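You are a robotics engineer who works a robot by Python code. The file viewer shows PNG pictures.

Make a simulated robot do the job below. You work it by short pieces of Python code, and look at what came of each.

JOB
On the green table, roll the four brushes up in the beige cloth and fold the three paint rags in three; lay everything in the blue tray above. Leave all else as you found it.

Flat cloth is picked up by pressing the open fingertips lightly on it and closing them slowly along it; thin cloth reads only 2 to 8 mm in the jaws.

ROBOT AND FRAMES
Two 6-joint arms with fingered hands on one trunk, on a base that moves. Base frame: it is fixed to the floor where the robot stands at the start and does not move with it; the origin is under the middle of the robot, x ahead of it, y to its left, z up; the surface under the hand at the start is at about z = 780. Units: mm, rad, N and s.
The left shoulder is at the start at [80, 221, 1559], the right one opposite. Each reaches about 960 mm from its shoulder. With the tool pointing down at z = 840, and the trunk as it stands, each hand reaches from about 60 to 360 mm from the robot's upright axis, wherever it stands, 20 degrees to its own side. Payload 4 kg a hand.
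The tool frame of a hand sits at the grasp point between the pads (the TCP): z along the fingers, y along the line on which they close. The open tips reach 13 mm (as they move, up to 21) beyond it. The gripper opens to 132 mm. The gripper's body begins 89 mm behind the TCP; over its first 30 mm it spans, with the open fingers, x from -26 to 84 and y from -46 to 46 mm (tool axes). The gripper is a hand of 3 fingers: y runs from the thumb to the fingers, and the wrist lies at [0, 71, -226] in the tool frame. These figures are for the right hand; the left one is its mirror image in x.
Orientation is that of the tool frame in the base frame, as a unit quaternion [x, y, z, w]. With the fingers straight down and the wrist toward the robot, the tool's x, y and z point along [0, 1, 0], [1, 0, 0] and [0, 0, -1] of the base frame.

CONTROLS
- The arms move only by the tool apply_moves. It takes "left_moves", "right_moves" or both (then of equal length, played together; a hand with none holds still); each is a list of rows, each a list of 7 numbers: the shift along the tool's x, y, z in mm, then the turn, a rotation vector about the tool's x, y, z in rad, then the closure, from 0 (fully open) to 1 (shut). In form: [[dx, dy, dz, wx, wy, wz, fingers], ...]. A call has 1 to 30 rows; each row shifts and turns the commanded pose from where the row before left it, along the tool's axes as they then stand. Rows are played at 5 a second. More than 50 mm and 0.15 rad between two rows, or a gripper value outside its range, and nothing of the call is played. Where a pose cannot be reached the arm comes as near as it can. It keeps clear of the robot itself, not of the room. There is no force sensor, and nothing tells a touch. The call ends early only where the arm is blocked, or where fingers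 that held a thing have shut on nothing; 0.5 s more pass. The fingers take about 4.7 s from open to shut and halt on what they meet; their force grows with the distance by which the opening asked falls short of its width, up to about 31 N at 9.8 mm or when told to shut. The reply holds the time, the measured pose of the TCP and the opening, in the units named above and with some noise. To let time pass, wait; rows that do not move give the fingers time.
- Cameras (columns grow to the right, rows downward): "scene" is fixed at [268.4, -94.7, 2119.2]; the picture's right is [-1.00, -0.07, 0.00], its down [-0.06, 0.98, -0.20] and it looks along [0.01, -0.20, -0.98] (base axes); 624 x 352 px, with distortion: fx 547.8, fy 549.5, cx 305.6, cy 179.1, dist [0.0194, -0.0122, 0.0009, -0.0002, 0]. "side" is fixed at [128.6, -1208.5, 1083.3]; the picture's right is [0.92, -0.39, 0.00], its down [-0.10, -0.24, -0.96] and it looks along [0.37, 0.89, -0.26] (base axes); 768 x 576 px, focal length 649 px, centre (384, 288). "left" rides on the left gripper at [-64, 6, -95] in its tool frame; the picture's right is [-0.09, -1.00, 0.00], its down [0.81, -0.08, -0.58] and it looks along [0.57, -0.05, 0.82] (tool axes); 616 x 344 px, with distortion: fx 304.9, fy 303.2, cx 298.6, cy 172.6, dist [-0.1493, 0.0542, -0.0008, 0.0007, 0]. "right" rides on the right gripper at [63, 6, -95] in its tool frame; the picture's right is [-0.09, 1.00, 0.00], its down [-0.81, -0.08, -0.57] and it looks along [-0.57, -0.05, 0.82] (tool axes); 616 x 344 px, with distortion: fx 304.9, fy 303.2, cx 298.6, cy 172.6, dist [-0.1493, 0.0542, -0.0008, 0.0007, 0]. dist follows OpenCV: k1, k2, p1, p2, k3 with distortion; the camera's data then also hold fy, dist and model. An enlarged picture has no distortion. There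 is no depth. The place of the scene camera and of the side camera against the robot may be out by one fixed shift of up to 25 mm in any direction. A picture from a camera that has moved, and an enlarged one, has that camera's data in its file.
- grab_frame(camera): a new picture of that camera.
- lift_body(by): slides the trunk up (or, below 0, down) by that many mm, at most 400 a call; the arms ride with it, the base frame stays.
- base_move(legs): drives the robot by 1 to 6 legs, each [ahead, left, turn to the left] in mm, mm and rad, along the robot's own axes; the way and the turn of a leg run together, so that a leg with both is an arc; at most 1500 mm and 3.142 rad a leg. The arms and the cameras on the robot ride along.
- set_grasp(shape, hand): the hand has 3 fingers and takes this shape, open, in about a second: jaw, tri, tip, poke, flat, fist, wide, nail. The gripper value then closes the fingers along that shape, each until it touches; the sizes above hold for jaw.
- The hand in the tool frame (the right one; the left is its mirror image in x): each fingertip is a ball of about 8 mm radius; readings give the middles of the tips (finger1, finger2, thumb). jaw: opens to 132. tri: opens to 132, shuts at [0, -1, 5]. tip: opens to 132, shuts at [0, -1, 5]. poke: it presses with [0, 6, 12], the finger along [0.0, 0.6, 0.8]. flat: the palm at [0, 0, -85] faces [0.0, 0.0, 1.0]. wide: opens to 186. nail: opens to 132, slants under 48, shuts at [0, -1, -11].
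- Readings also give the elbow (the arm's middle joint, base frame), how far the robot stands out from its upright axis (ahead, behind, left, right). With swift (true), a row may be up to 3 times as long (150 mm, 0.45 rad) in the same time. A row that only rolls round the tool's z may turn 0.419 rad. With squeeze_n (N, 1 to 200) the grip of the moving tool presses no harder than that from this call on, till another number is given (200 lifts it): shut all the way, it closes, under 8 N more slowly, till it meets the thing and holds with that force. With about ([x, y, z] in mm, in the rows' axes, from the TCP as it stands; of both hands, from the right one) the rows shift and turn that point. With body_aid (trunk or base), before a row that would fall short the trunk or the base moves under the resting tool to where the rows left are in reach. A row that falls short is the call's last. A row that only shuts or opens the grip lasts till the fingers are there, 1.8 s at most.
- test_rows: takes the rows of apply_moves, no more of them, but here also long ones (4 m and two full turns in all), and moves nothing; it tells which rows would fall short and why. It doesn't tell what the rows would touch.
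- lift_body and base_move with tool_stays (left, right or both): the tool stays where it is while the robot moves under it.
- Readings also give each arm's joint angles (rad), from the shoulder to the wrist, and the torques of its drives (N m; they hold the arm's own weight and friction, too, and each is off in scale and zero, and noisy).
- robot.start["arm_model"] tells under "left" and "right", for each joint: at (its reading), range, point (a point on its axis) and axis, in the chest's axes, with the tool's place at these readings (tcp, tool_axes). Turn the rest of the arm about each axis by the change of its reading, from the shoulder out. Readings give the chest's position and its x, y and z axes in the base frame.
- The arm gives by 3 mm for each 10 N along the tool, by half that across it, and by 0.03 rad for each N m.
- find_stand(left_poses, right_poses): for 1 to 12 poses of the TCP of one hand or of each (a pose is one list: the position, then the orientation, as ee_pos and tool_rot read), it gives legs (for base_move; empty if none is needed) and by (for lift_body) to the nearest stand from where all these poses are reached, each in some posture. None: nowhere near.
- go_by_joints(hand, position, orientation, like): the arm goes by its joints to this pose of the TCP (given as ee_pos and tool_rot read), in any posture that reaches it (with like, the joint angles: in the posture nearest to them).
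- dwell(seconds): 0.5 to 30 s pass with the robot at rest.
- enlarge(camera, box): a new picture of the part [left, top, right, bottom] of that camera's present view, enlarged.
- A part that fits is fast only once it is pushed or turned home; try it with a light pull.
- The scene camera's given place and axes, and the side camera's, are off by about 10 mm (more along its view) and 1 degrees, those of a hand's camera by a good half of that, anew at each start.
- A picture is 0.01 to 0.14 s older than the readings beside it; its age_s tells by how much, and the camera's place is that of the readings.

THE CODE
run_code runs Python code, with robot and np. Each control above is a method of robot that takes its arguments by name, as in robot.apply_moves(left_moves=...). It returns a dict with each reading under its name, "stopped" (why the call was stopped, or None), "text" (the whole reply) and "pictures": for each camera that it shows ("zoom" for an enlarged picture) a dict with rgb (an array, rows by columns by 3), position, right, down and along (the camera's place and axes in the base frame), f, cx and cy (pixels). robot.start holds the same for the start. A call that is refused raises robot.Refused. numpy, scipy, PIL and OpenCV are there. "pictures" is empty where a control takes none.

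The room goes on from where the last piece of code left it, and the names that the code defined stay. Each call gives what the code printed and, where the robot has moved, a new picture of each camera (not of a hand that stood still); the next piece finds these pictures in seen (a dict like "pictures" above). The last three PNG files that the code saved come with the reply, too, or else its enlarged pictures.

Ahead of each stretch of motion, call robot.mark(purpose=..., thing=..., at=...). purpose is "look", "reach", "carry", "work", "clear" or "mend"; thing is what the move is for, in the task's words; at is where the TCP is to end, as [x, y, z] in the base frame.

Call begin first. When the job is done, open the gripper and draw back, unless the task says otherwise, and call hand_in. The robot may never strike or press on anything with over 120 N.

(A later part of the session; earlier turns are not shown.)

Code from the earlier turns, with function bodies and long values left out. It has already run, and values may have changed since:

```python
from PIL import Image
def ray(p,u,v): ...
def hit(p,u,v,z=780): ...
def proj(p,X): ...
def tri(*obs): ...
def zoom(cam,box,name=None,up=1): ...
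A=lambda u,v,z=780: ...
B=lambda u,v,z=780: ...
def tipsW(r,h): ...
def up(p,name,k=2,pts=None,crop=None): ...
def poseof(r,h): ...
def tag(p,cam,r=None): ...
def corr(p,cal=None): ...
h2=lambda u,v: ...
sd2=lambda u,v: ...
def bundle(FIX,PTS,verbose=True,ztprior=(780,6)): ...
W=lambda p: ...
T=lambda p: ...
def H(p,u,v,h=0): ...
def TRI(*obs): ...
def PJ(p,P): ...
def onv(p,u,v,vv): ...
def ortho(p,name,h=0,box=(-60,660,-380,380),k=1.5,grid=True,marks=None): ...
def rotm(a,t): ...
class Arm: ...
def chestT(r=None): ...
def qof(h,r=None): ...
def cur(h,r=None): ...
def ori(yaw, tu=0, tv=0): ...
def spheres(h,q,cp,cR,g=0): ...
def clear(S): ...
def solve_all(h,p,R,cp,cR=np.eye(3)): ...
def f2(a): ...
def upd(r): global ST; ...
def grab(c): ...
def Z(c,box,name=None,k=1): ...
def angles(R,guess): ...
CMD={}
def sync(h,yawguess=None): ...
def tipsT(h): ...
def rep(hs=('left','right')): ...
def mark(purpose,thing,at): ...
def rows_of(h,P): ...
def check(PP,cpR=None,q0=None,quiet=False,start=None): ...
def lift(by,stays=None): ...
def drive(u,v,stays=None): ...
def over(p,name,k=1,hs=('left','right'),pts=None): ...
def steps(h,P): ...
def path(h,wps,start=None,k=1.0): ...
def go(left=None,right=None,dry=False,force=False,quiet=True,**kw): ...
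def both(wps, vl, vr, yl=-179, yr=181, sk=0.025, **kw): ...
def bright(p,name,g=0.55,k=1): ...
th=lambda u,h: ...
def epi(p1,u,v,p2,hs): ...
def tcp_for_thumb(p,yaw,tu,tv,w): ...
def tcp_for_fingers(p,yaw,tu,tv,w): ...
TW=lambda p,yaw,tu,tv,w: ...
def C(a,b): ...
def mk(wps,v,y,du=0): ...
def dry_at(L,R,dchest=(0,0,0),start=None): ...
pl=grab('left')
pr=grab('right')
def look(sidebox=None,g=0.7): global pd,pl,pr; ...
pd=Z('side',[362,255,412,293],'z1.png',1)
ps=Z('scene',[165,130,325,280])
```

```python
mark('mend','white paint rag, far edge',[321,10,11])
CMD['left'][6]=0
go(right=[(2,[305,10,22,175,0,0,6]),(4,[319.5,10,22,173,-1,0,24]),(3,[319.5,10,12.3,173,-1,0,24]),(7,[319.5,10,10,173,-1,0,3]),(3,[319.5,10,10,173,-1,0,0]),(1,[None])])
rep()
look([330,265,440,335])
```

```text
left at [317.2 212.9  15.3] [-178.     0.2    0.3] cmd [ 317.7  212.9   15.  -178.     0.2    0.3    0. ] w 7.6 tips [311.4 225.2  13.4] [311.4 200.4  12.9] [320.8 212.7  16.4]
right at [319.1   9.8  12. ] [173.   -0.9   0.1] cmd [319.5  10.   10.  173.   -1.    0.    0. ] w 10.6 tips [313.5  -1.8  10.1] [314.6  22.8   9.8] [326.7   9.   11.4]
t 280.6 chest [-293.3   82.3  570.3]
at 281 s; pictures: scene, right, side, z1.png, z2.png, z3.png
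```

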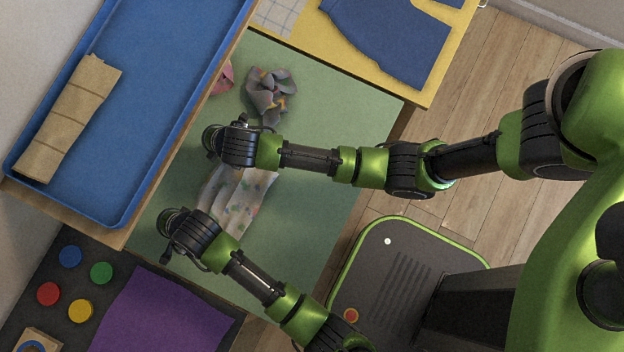

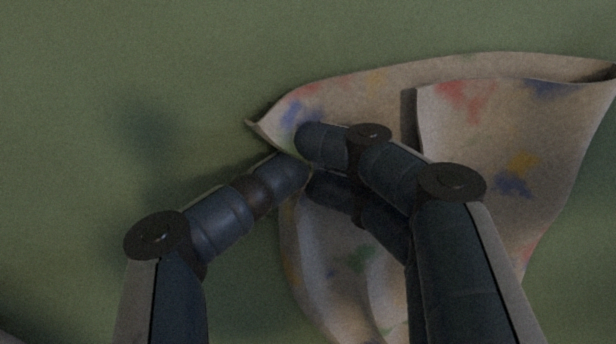

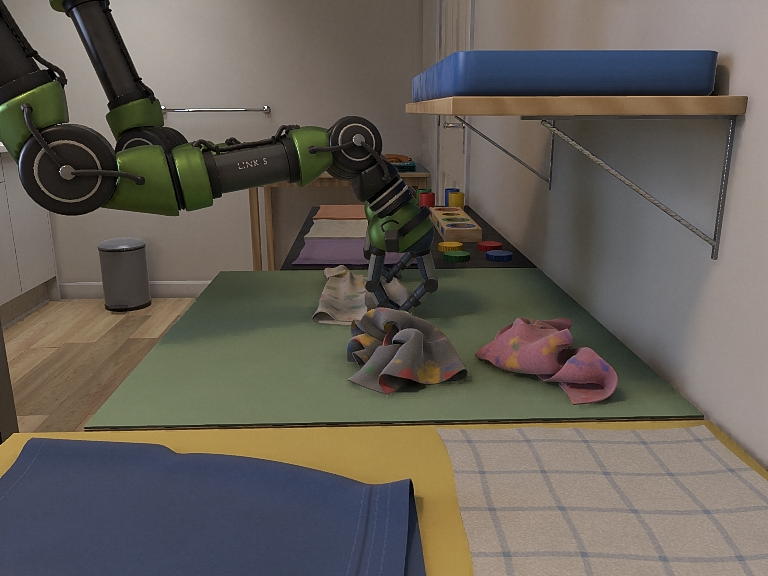

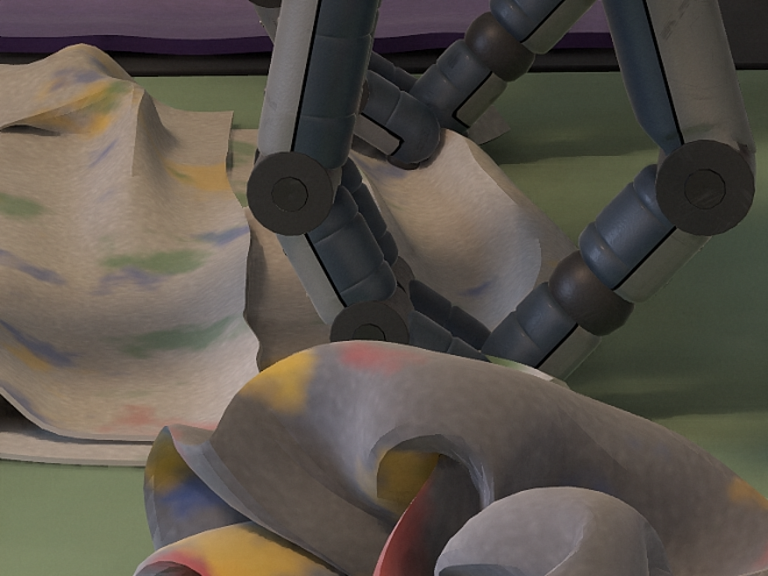

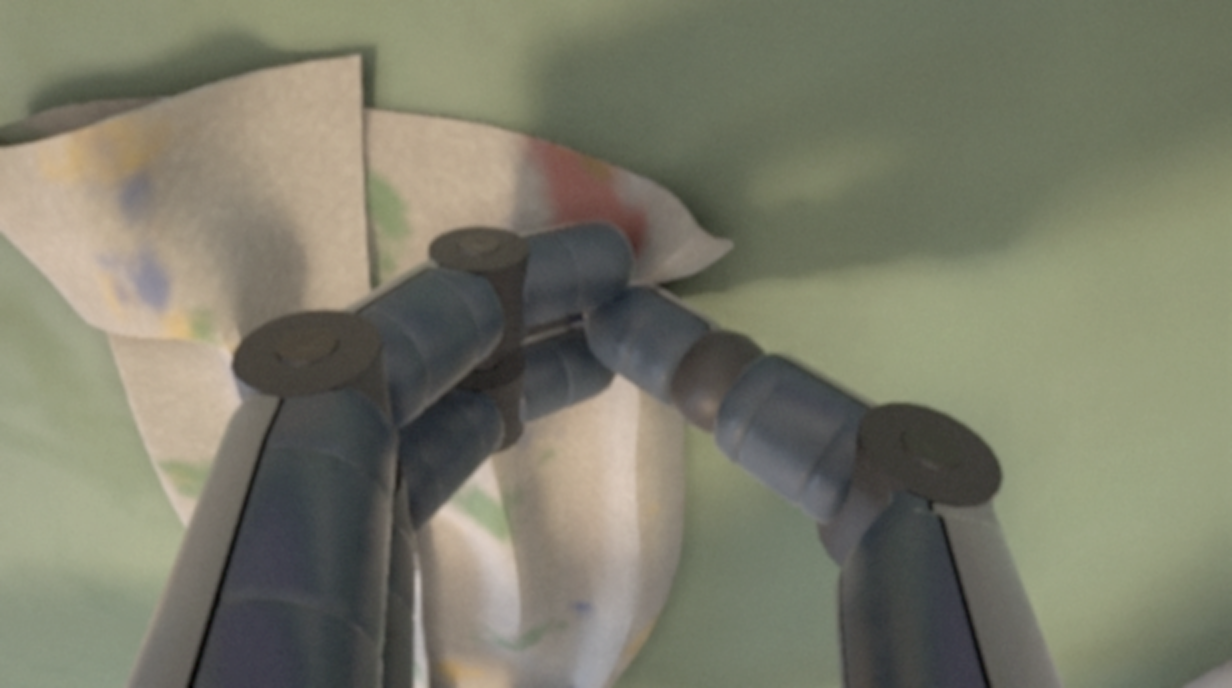

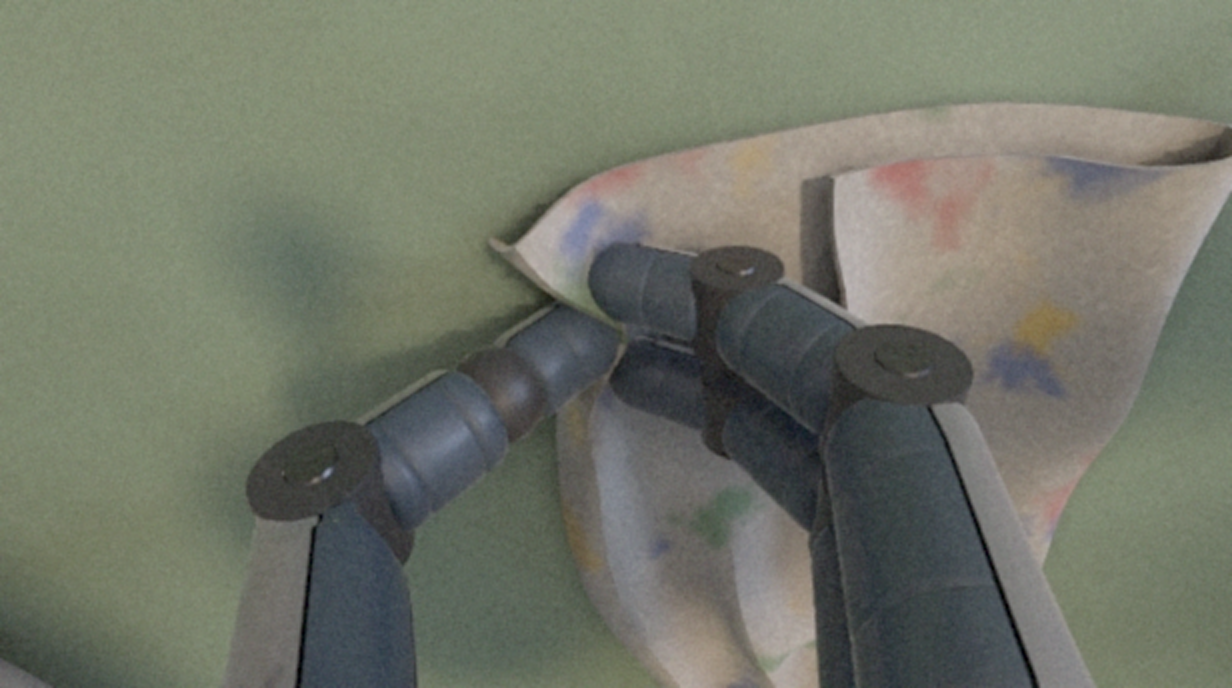

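```python
print('flapR',H(pr,*h2(835,178),5),H(pr,*h2(845,300),5),'foldR',H(pr,*h2(1228,190),9),H(pr,*h2(1140,390),8),H(pr,*h2(1050,540),7))
print('flapL',H(pl,*h2(360,55),8),H(pl,*h2(370,280),5),'foldL',H(pl,*h2(0,232),8),H(pl,*h2(108,338),6),H(pl,*h2(180,515),6))
ps=Z('scene',[165,130,325,280])
ortho(ps,'z1.png',h=5,box=(120,380,-60,300),k=2.8)
```

```text
flapR [271.2 -12.    5. ] [269.4  16.    5. ] foldR [193.3   4.8   9. ] [193.2  58.5   8. ] [201.4 120.3   7. ]
flapL [268.6 255.3   8. ] [266.2 210.7   5. ] foldL [190.3 215.9   8. ] [202.2 189.6   6. ] [200.5 126.2   6. ]
at 281 s; pictures: z1.png
```

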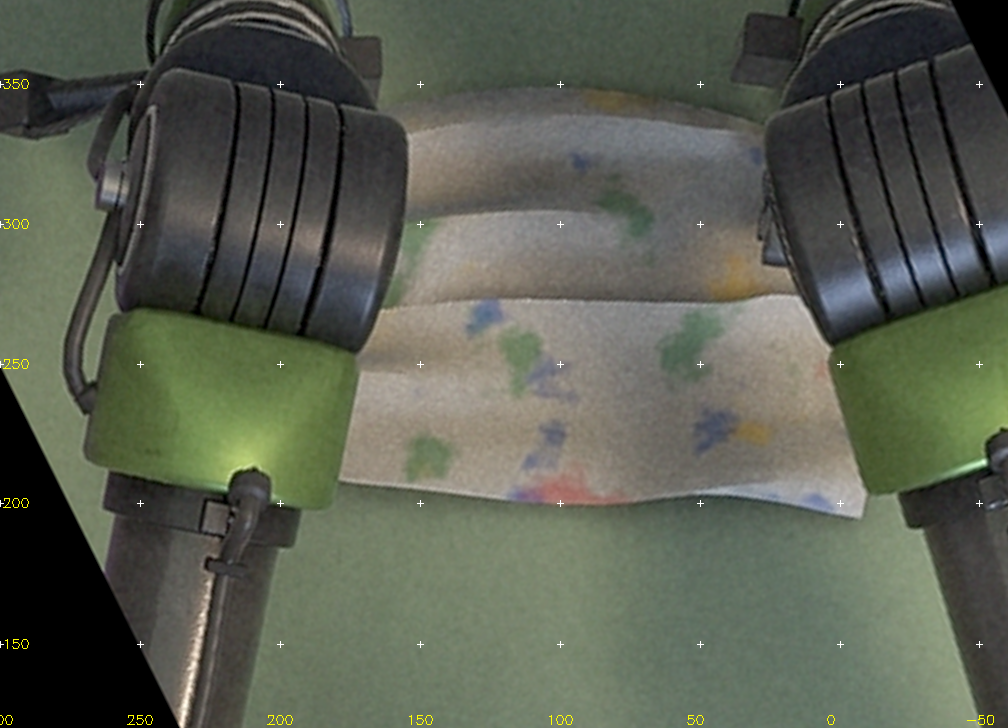

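```python
mark('work','white paint rag, second fold',[246,111,40])
arc=[(4,317,30,20),(3,296,44,33),(4,250,42,35)]
go(left=[(n,[u-1,213.5,h,-177,tu,0,0]) for n,u,h,tu in arc],
   right=[(n,[u+1,9,h,176,tu,0,0]) for n,u,h,tu in arc],quiet=False)
rep()
look([290,255,420,345])
```

```text
left n 11 step 15 0.114 unreach [] margin [1.56 0.91 0.67 2.06 0.96 0.14] |q5|min 0.50 dq 0.11 clear 50 knuckle/table @10 qend [-0.31 -0.25 1.89 -0.80 -0.50 -2.27]
right n 11 step 15 0.122 unreach [] margin [1.36 0.99 0.75 1.88 0.94 0.36] |q5|min 0.62 dq 0.13 clear 49 knuckle/table @0 qend [-0.51 -0.16 1.82 -0.98 -0.64 -2.07]
arms 68 wrist/wrist @0
left at [249.  213.8  41.2] [-177.    34.8    0.2] cmd [ 249.   213.5   42.  -177.    35.     0.     0. ] w 6.4 tips [244.8 225.2  35. ] [246.8 201.7  35.1] [249.9 213.   43.2]
right at [250.8   8.8  42.1] [175.9  35.   -0.1] cmd [251.   9.  42. 176.  35.   0.   0.] w 10.4 tips [247.9  -3.1  37.6] [247.9  21.5  37.3] [257.4   8.4  46.1]
t 283.4 chest [-294.1   82.2  570.3]
at 283 s; pictures: scene, right, left, side, z1.png, z2.png, z3.png
```

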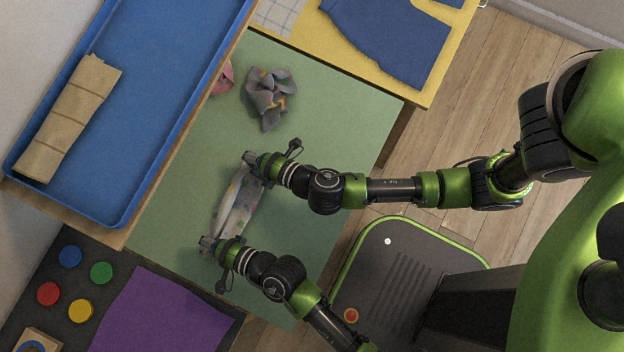

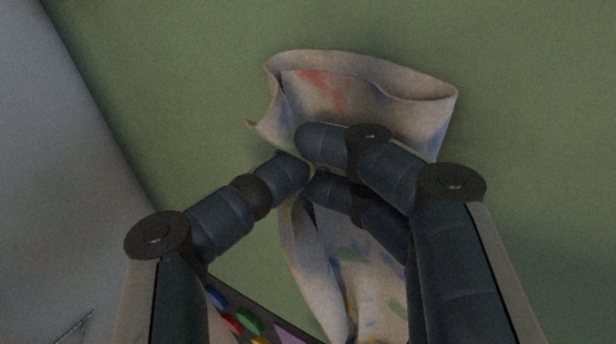

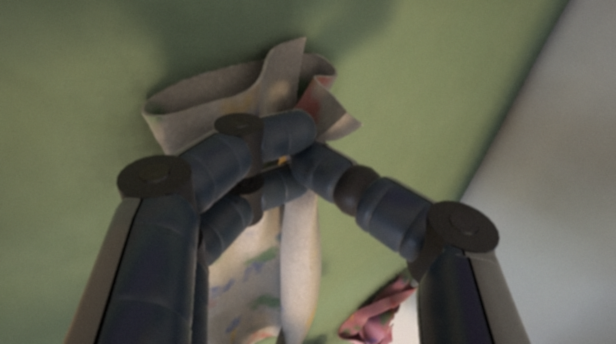

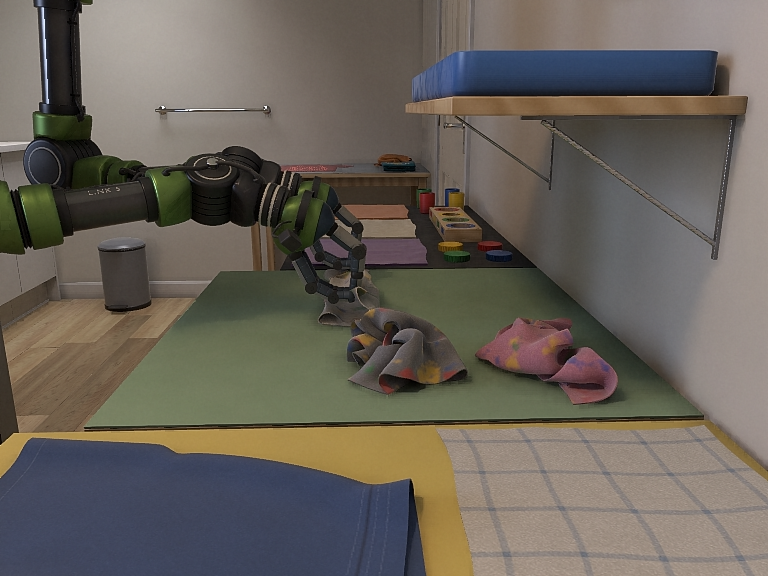

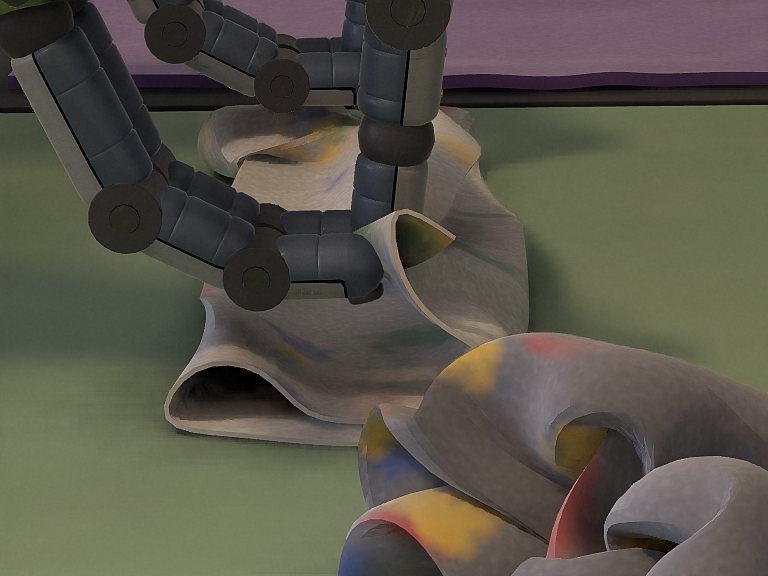

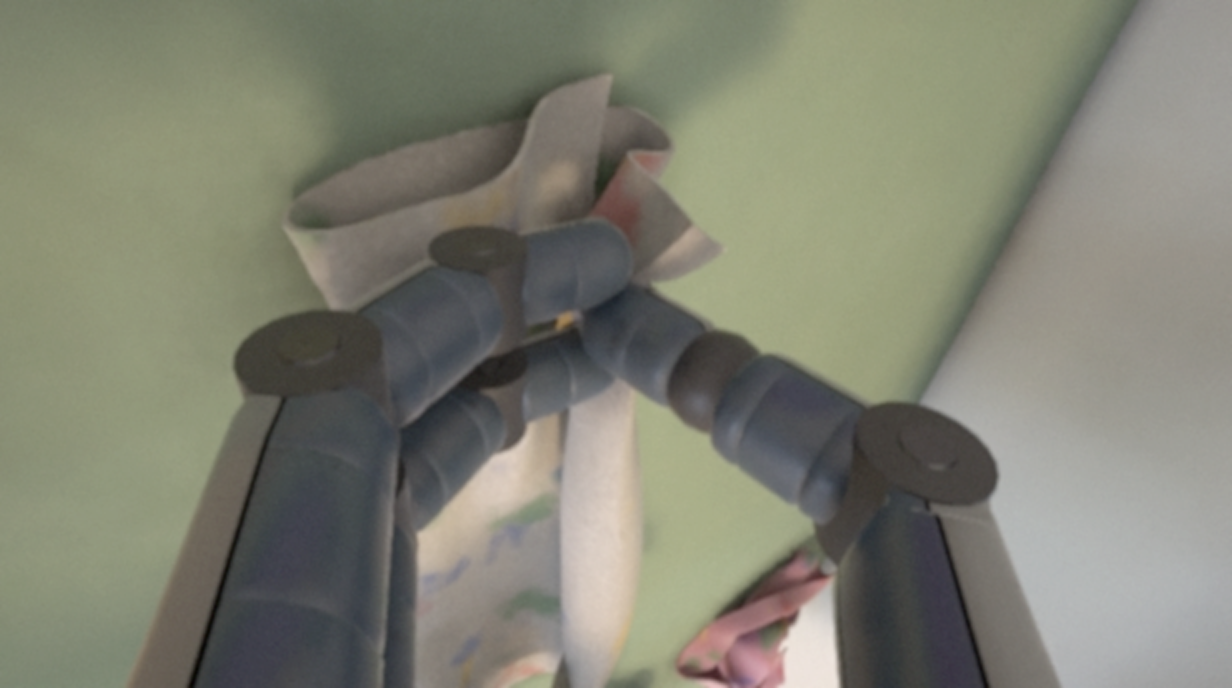

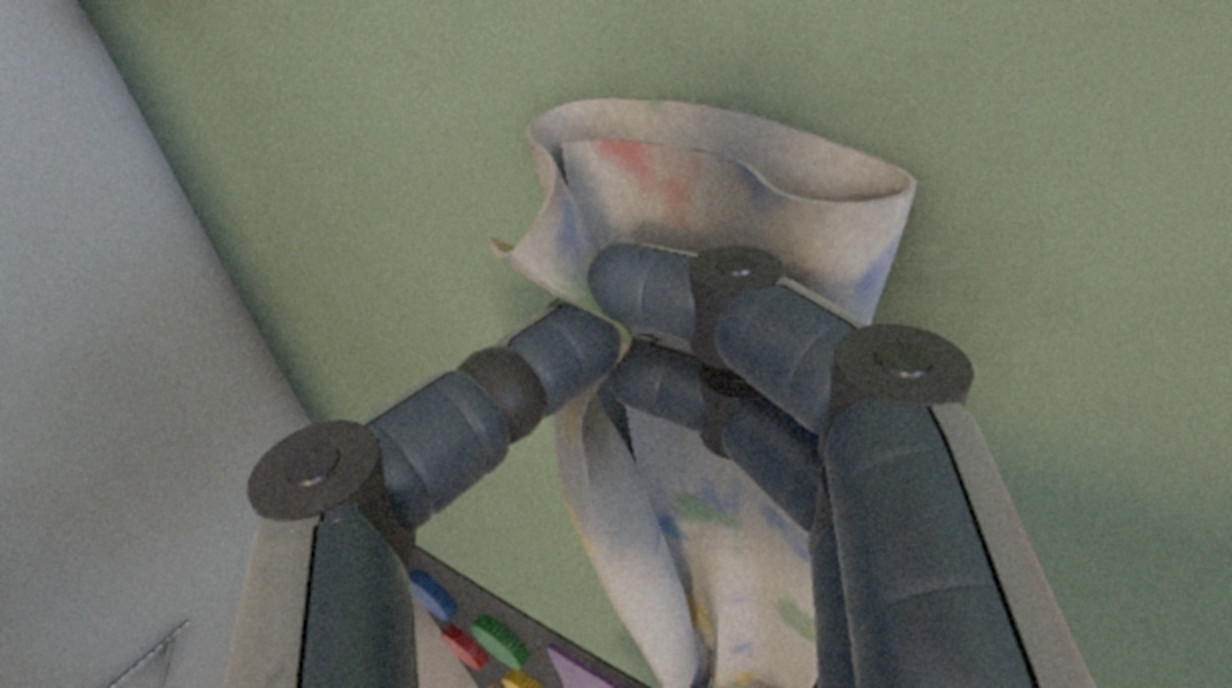

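```python
print('R fold2',H(pr,*h2(528,130),9),'fold1',H(pr,*h2(915,185),9),'flap1 edge',H(pr,*h2(563,143),4))
print('L fold2',H(pl,*h2(672,140),9),'fold1',H(pl,*h2(287,222),9),'flap1 corner',H(pl,*h2(612,75),15))
ps=Z('scene',[165,130,325,280])
ortho(ps,'z1.png',h=15,box=(150,350,-60,300),k=2.8)
```

```text
R fold2 [291.8 -23.    9. ] fold1 [202.2 -15.7   9. ] flap1 edge [285.7 -18.1   4. ]
L fold2 [284.3 236.9   9. ] fold1 [197.6 228.3   9. ] flap1 corner [259.  253.2  15. ]
at 283 s; pictures: z1.png
```

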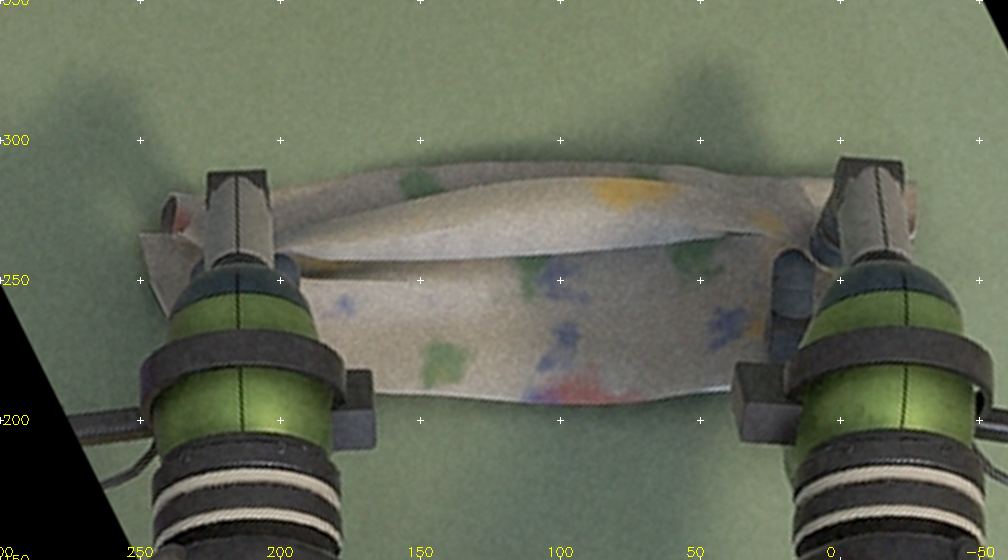

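```python
mark('work','white paint rag, second fold',[190,111,27])
wp=[(3,[232,30,30,0]),(3,[224,30,18,17]),(4,[205,27,6,39]),(3,[186,27,2,55]),(3,[200,52,0,55])]
go(left=mk(wp,213.5,-177,-1),right=mk(wp,9,177,1),quiet=False)
rep()
look([270,255,400,345])
ps=Z('scene',[175,130,335,280])
```

```text
left n 16 step 14 0.078 unreach [] margin [1.55 0.90 0.59 2.07 0.75 0.17] |q5|min 0.50 dq 0.11 clear 43 knuckle/table @2 qend [-0.25 -0.05 1.97 -0.21 -1.26 -2.83]
right n 16 step 14 0.078 unreach [] margin [1.35 0.98 0.68 1.90 0.72 0.31] |q5|min 0.64 dq 0.12 clear 43 knuckle/table @2 qend [-0.42 0.03 1.89 -0.30 -1.29 -2.69]
arms 74 wrist/wrist @15
left at [199.2 213.7  51.4] [-176.8    0.3    0.1] cmd [ 199.   213.5   52.  -177.     0.     0.    55. ] w 55.2 tips [163.5 223.3  47.2] [165.3 200.   46.7] [235.7 216.   47.4]
right at [201.1   8.9  51.9] [176.8   0.1   0.3] cmd [201.   9.  52. 177.   0.   0.  55.] w 54.4 tips [165.4  -1.   46.2] [166.1  22.7  45.8] [236.7   7.1  48.1]
t 287.2 chest [-293.6   82.2  570.3]
at 287 s; pictures: scene, right, left, side, z1.png, z2.png, z3.png
```

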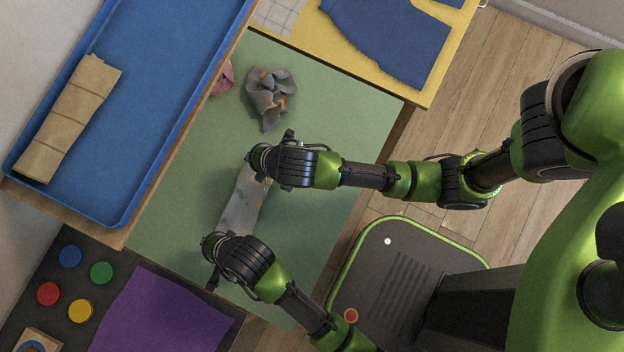

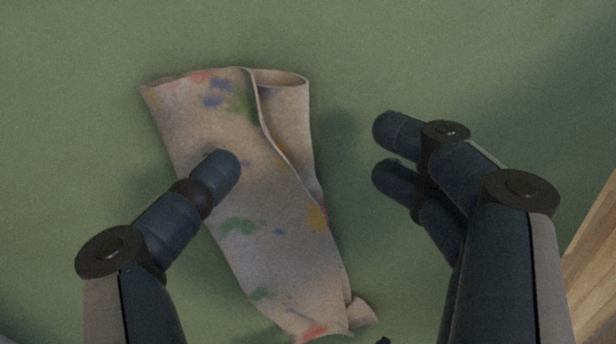

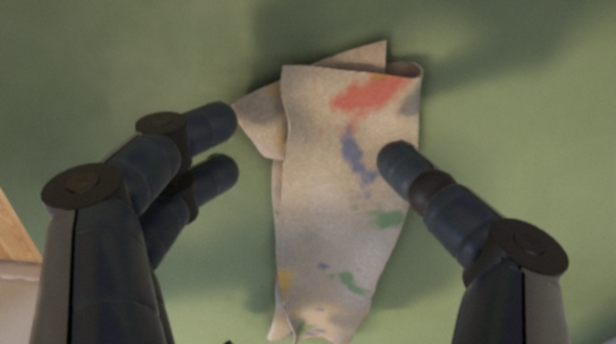

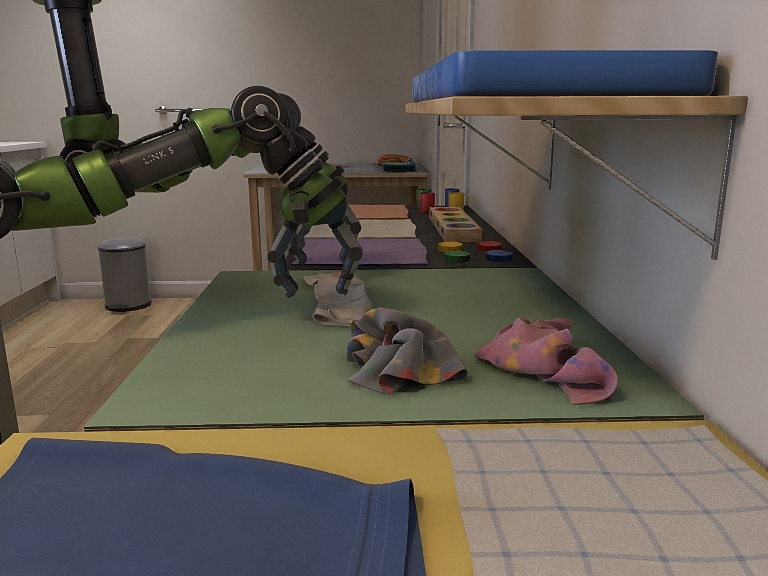

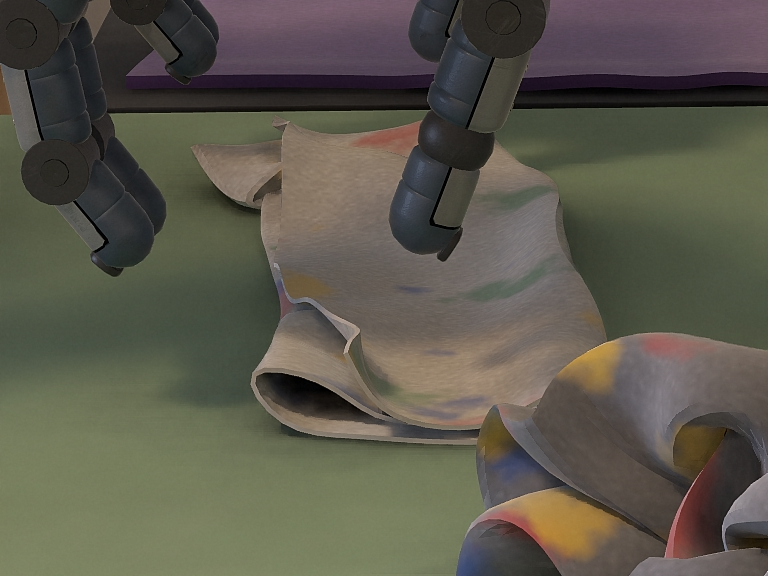

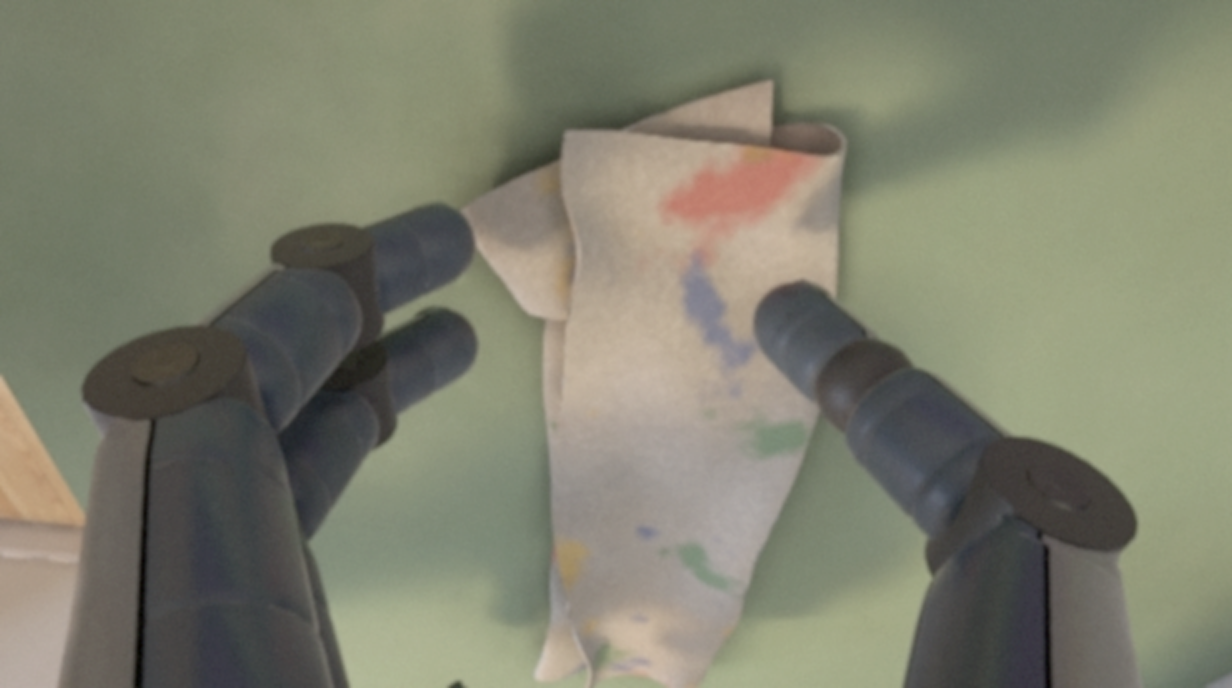

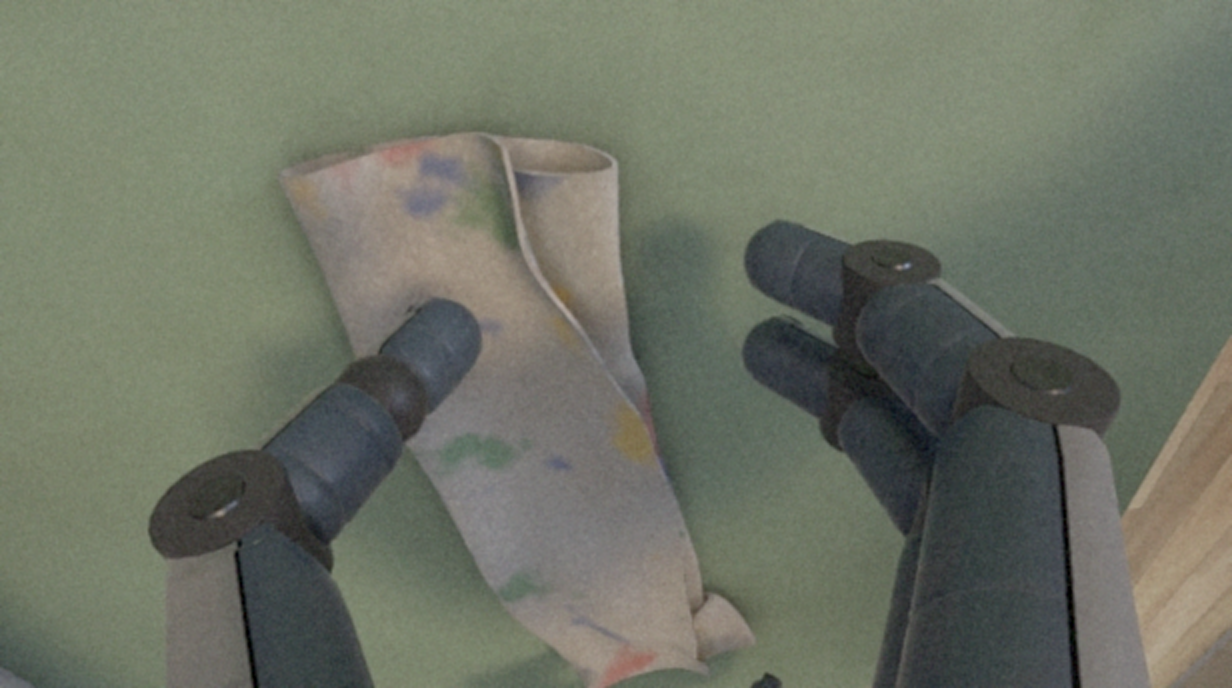

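```python
a=ortho(pr,None,h=10,box=(150,320,-50,290),k=2.8)
b=ortho(pl,None,h=10,box=(150,320,-50,290),k=2.8)
c=ortho(ps,None,h=10,box=(150,320,-50,290),k=2.8)
Image.fromarray(np.vstack([a,b,c])).save('z1.png')
pz=Z('left',[215,30,435,180],'z2.png',2)
```

```text
at 287 s; pictures: z1.png, z2.png
```

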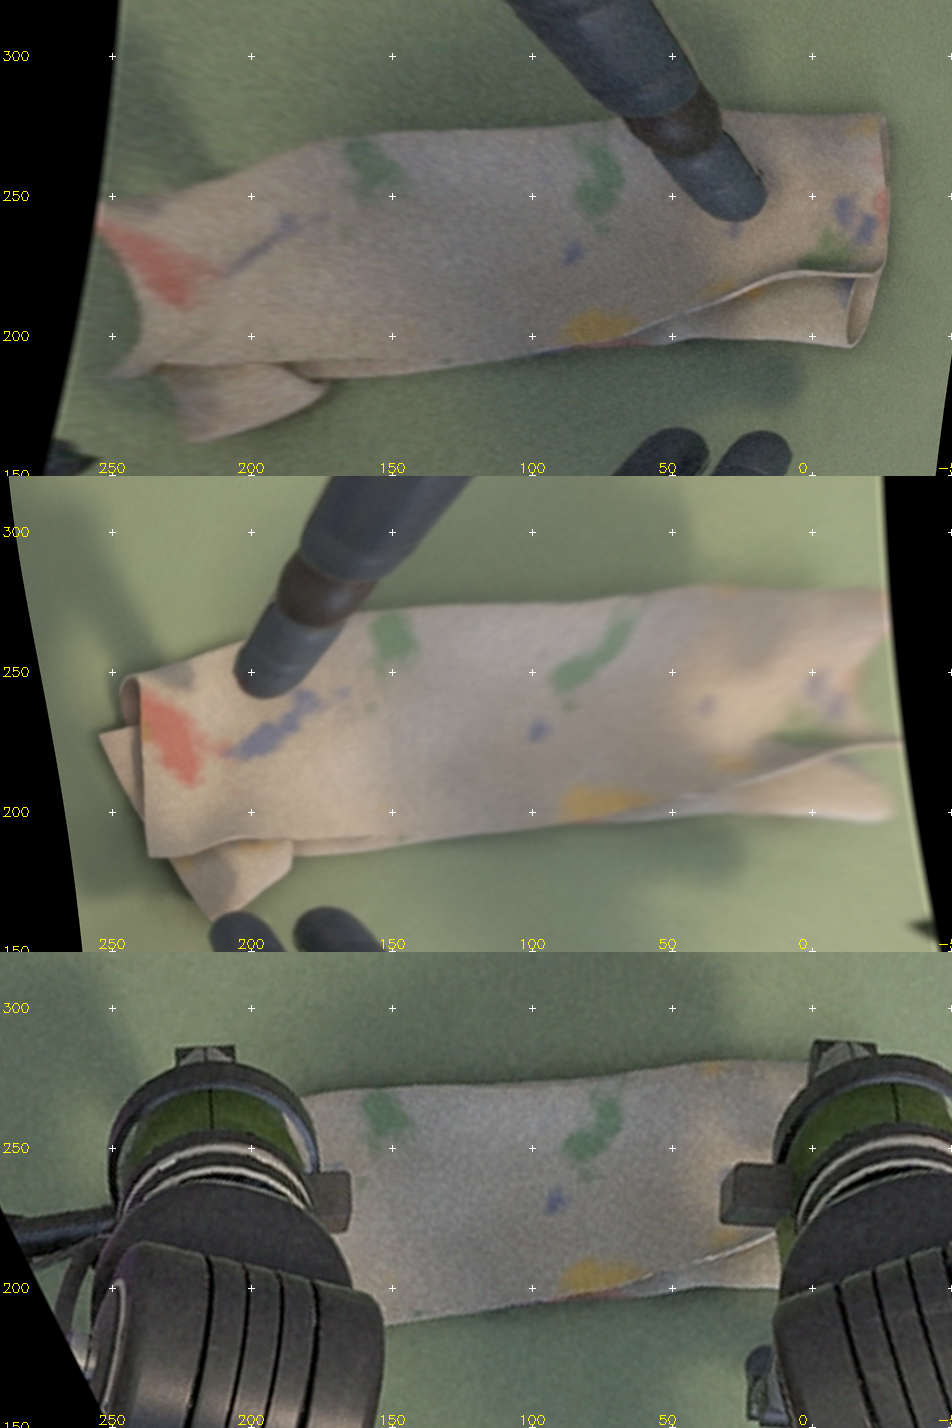

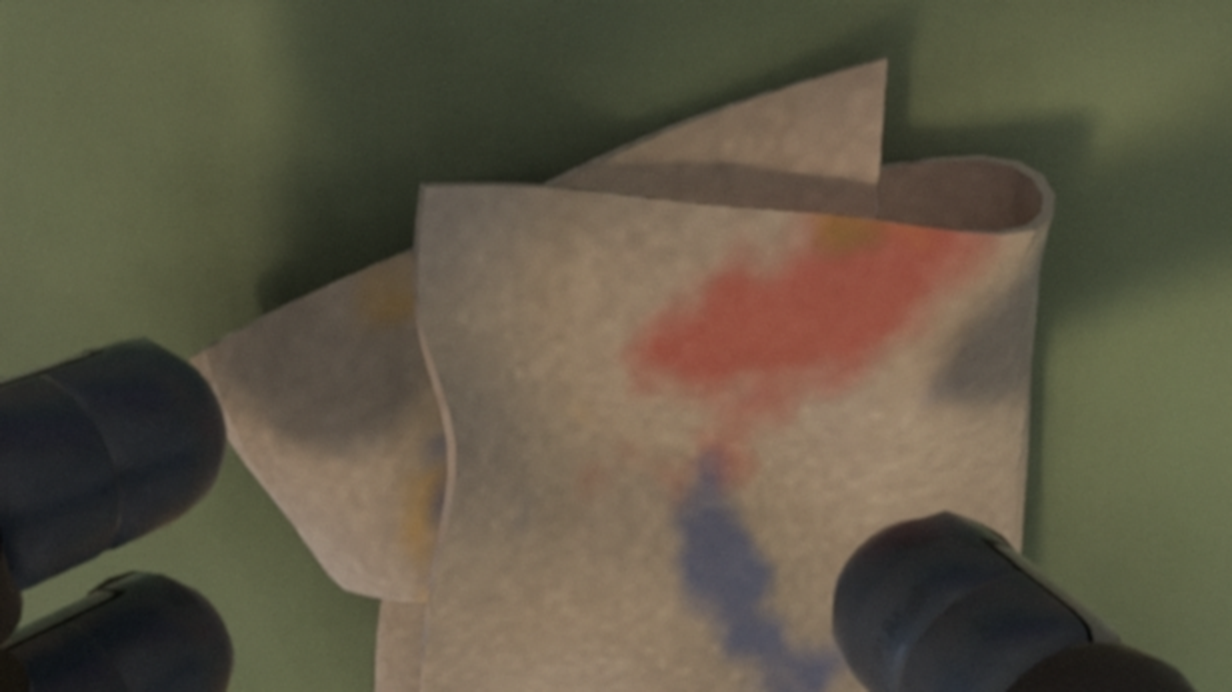

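```python
print('ear tip',TRI((pl,*h2(465,209)),(pd,192,147)),'ear base',TRI((pl,*h2(528,314)),(pd,238,203)))
mark('reach','folded white rag, near side',[210,42,13])
tl=TW([179,206,30],-176,-16,0,50) if 0 else None
R_=ori(-176,-16,0).apply([0,-33,4])
tcp=lambda p:list(np.array(p,float)-R_)
print(R_)
go(right=[(4,[209,42,38,181,4,0,32]),(4,[209.5,42,13,181,4,0,30]),(9,[209.5,42,11.5,181,4,0,2]),(3,[209.5,42,11.5,181,4,0,0])],
   left=[(7,tcp([176,205,40])+[-176,-16,0,50]),(9,[None]),(4,tcp([176,205,10.5])+[-176,-16,0,50])],quiet=False)
rep()
look([260,255,390,345])
```

```text
ear tip (array([162.7, 215.8,  12.6]), array([0.1, 0.1])) ear base (array([179. , 182.6,   4.2]), array([0.5, 0.5]))
[ 30.5   2.3 -12.9]
left n 20 step 12 0.060 unreach [] margin [1.60 1.11 0.59 2.65 0.44 0.17] |q5|min 1.28 dq 0.07 clear 47 knuckle/table @19 qend [-0.27 -0.02 1.89 -0.16 -1.48 -2.81]
right n 20 step 13 0.034 unreach [] margin [1.37 1.17 0.68 2.51 0.74 0.31] |q5|min 1.10 dq 0.04 clear 47 knuckle/table @14 qend [-0.50 0.02 1.76 -0.36 -1.10 -2.63]
arms 41 wrist/wrist @19
left at [146.9 203.1  25.2] [-176.1  -15.4   -0. ] cmd [ 145.5  202.7   23.4 -176.   -16.     0.    50. ] w 49.2 tips [113.7 212.2  29.9] [114.1 188.7  29.1] [176.2 204.9  12.9]
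right at [209.5  42.1  13. ] [180.9   4.2   0.1] cmd [209.5  42.   11.5 181.    4.    0.    0. ] w 9.0 tips [204.6  30.2  10.3] [202.4  53.3   9.6] [215.3  41.8  13.7]
t 293.1 chest [-294.6   82.2  570.5]
at 293 s; pictures: scene, right, left, side, z1.png, z2.png, z3.png
```

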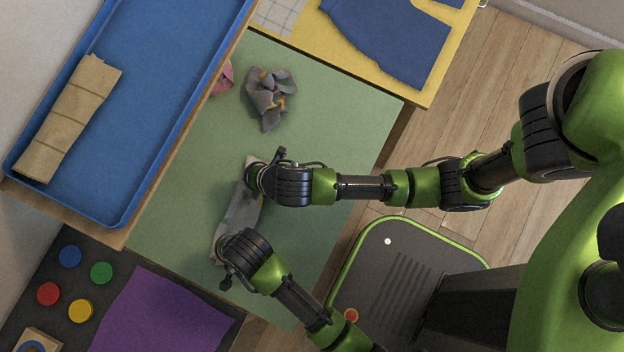

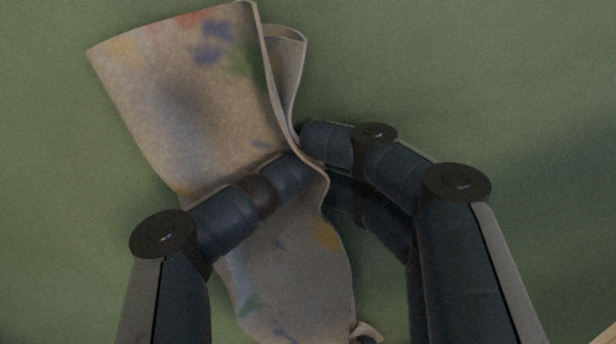

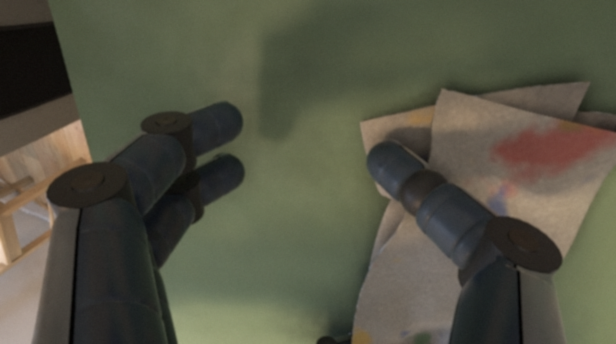

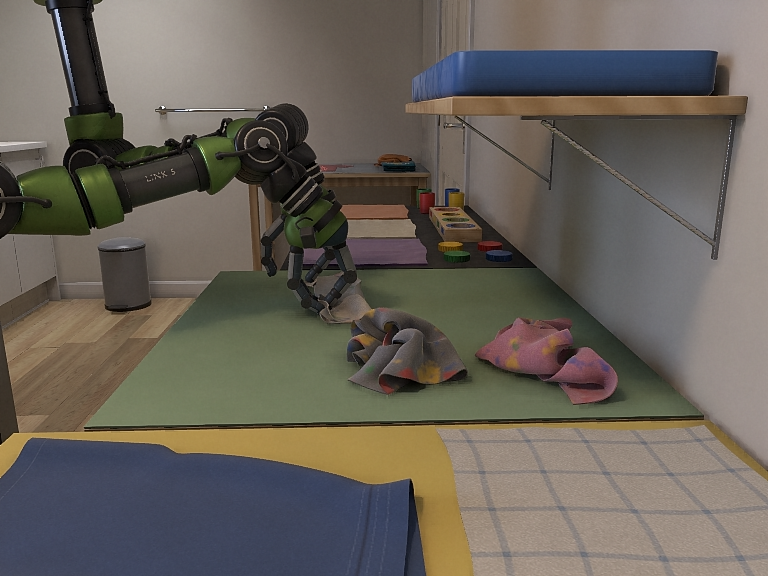

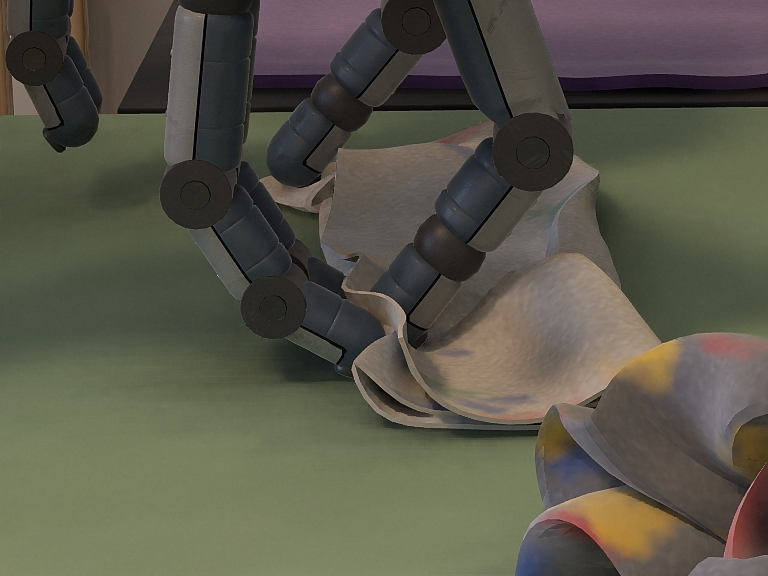

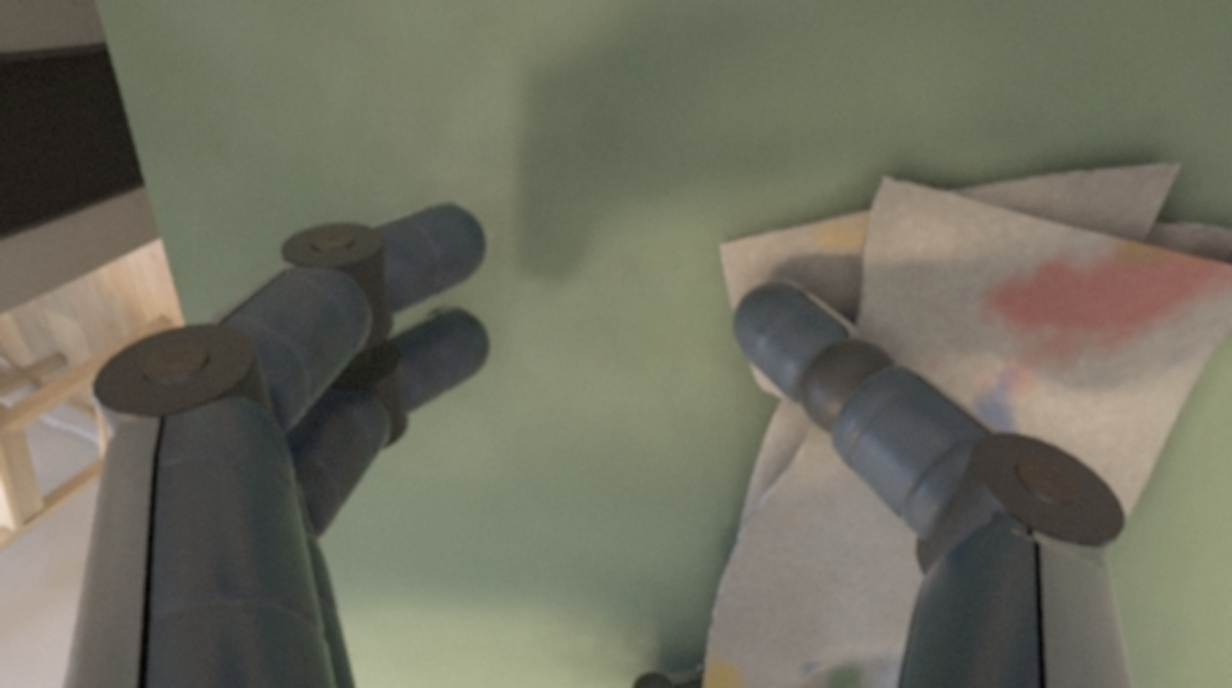

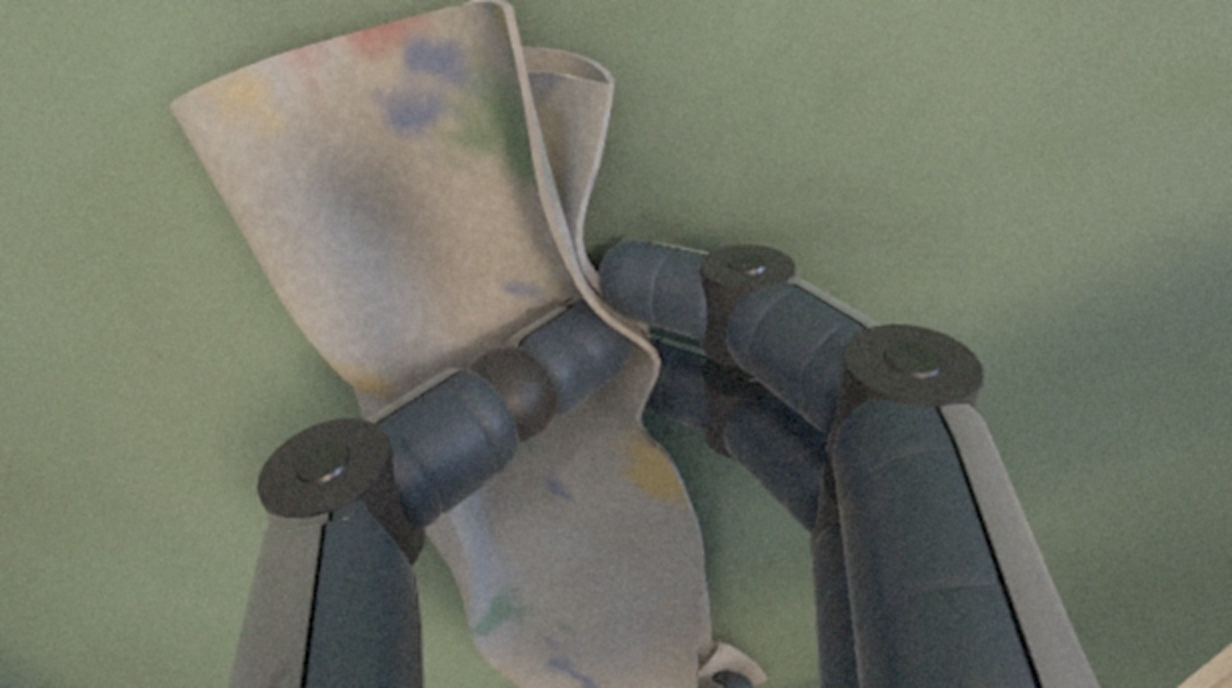

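```python
mark('work','white paint rag, pleat',[162,229,23])
go(left=[(5,tcp([191,231,11])+[-176,-16,0,50])])
mark('reach','folded white rag, near side',[205,200,40])
go(left=[(2,tcp([193,230,34])+[-176,-12,0,46]),(5,[207,200,42,-178,4,0,30])])
rep()
look([260,255,390,345])
a=ortho(pl,'z3.png',h=8,box=(150,320,-50,290),k=3)
```

```text
left at [206.9 200.3  42. ] [-178.1    3.9   -0.1] cmd [ 207.  200.   42. -178.    4.    0.   30.] w 29.8 tips [184.3 211.1  35.5] [186.1 188.1  35.3] [229.8 201.5  38.8]
right at [209.7  42.1  13. ] [180.9   4.2   0.1] cmd [209.5  42.   11.5 181.    4.    0.    0. ] w 9.0 tips [204.8  30.2  10.3] [202.6  53.3   9.6] [215.5  41.8  13.7]
t 296.8 chest [-294.1   82.3  570.3]
at 297 s; pictures: scene, left, side, z1.png, z2.png, z3.png
```

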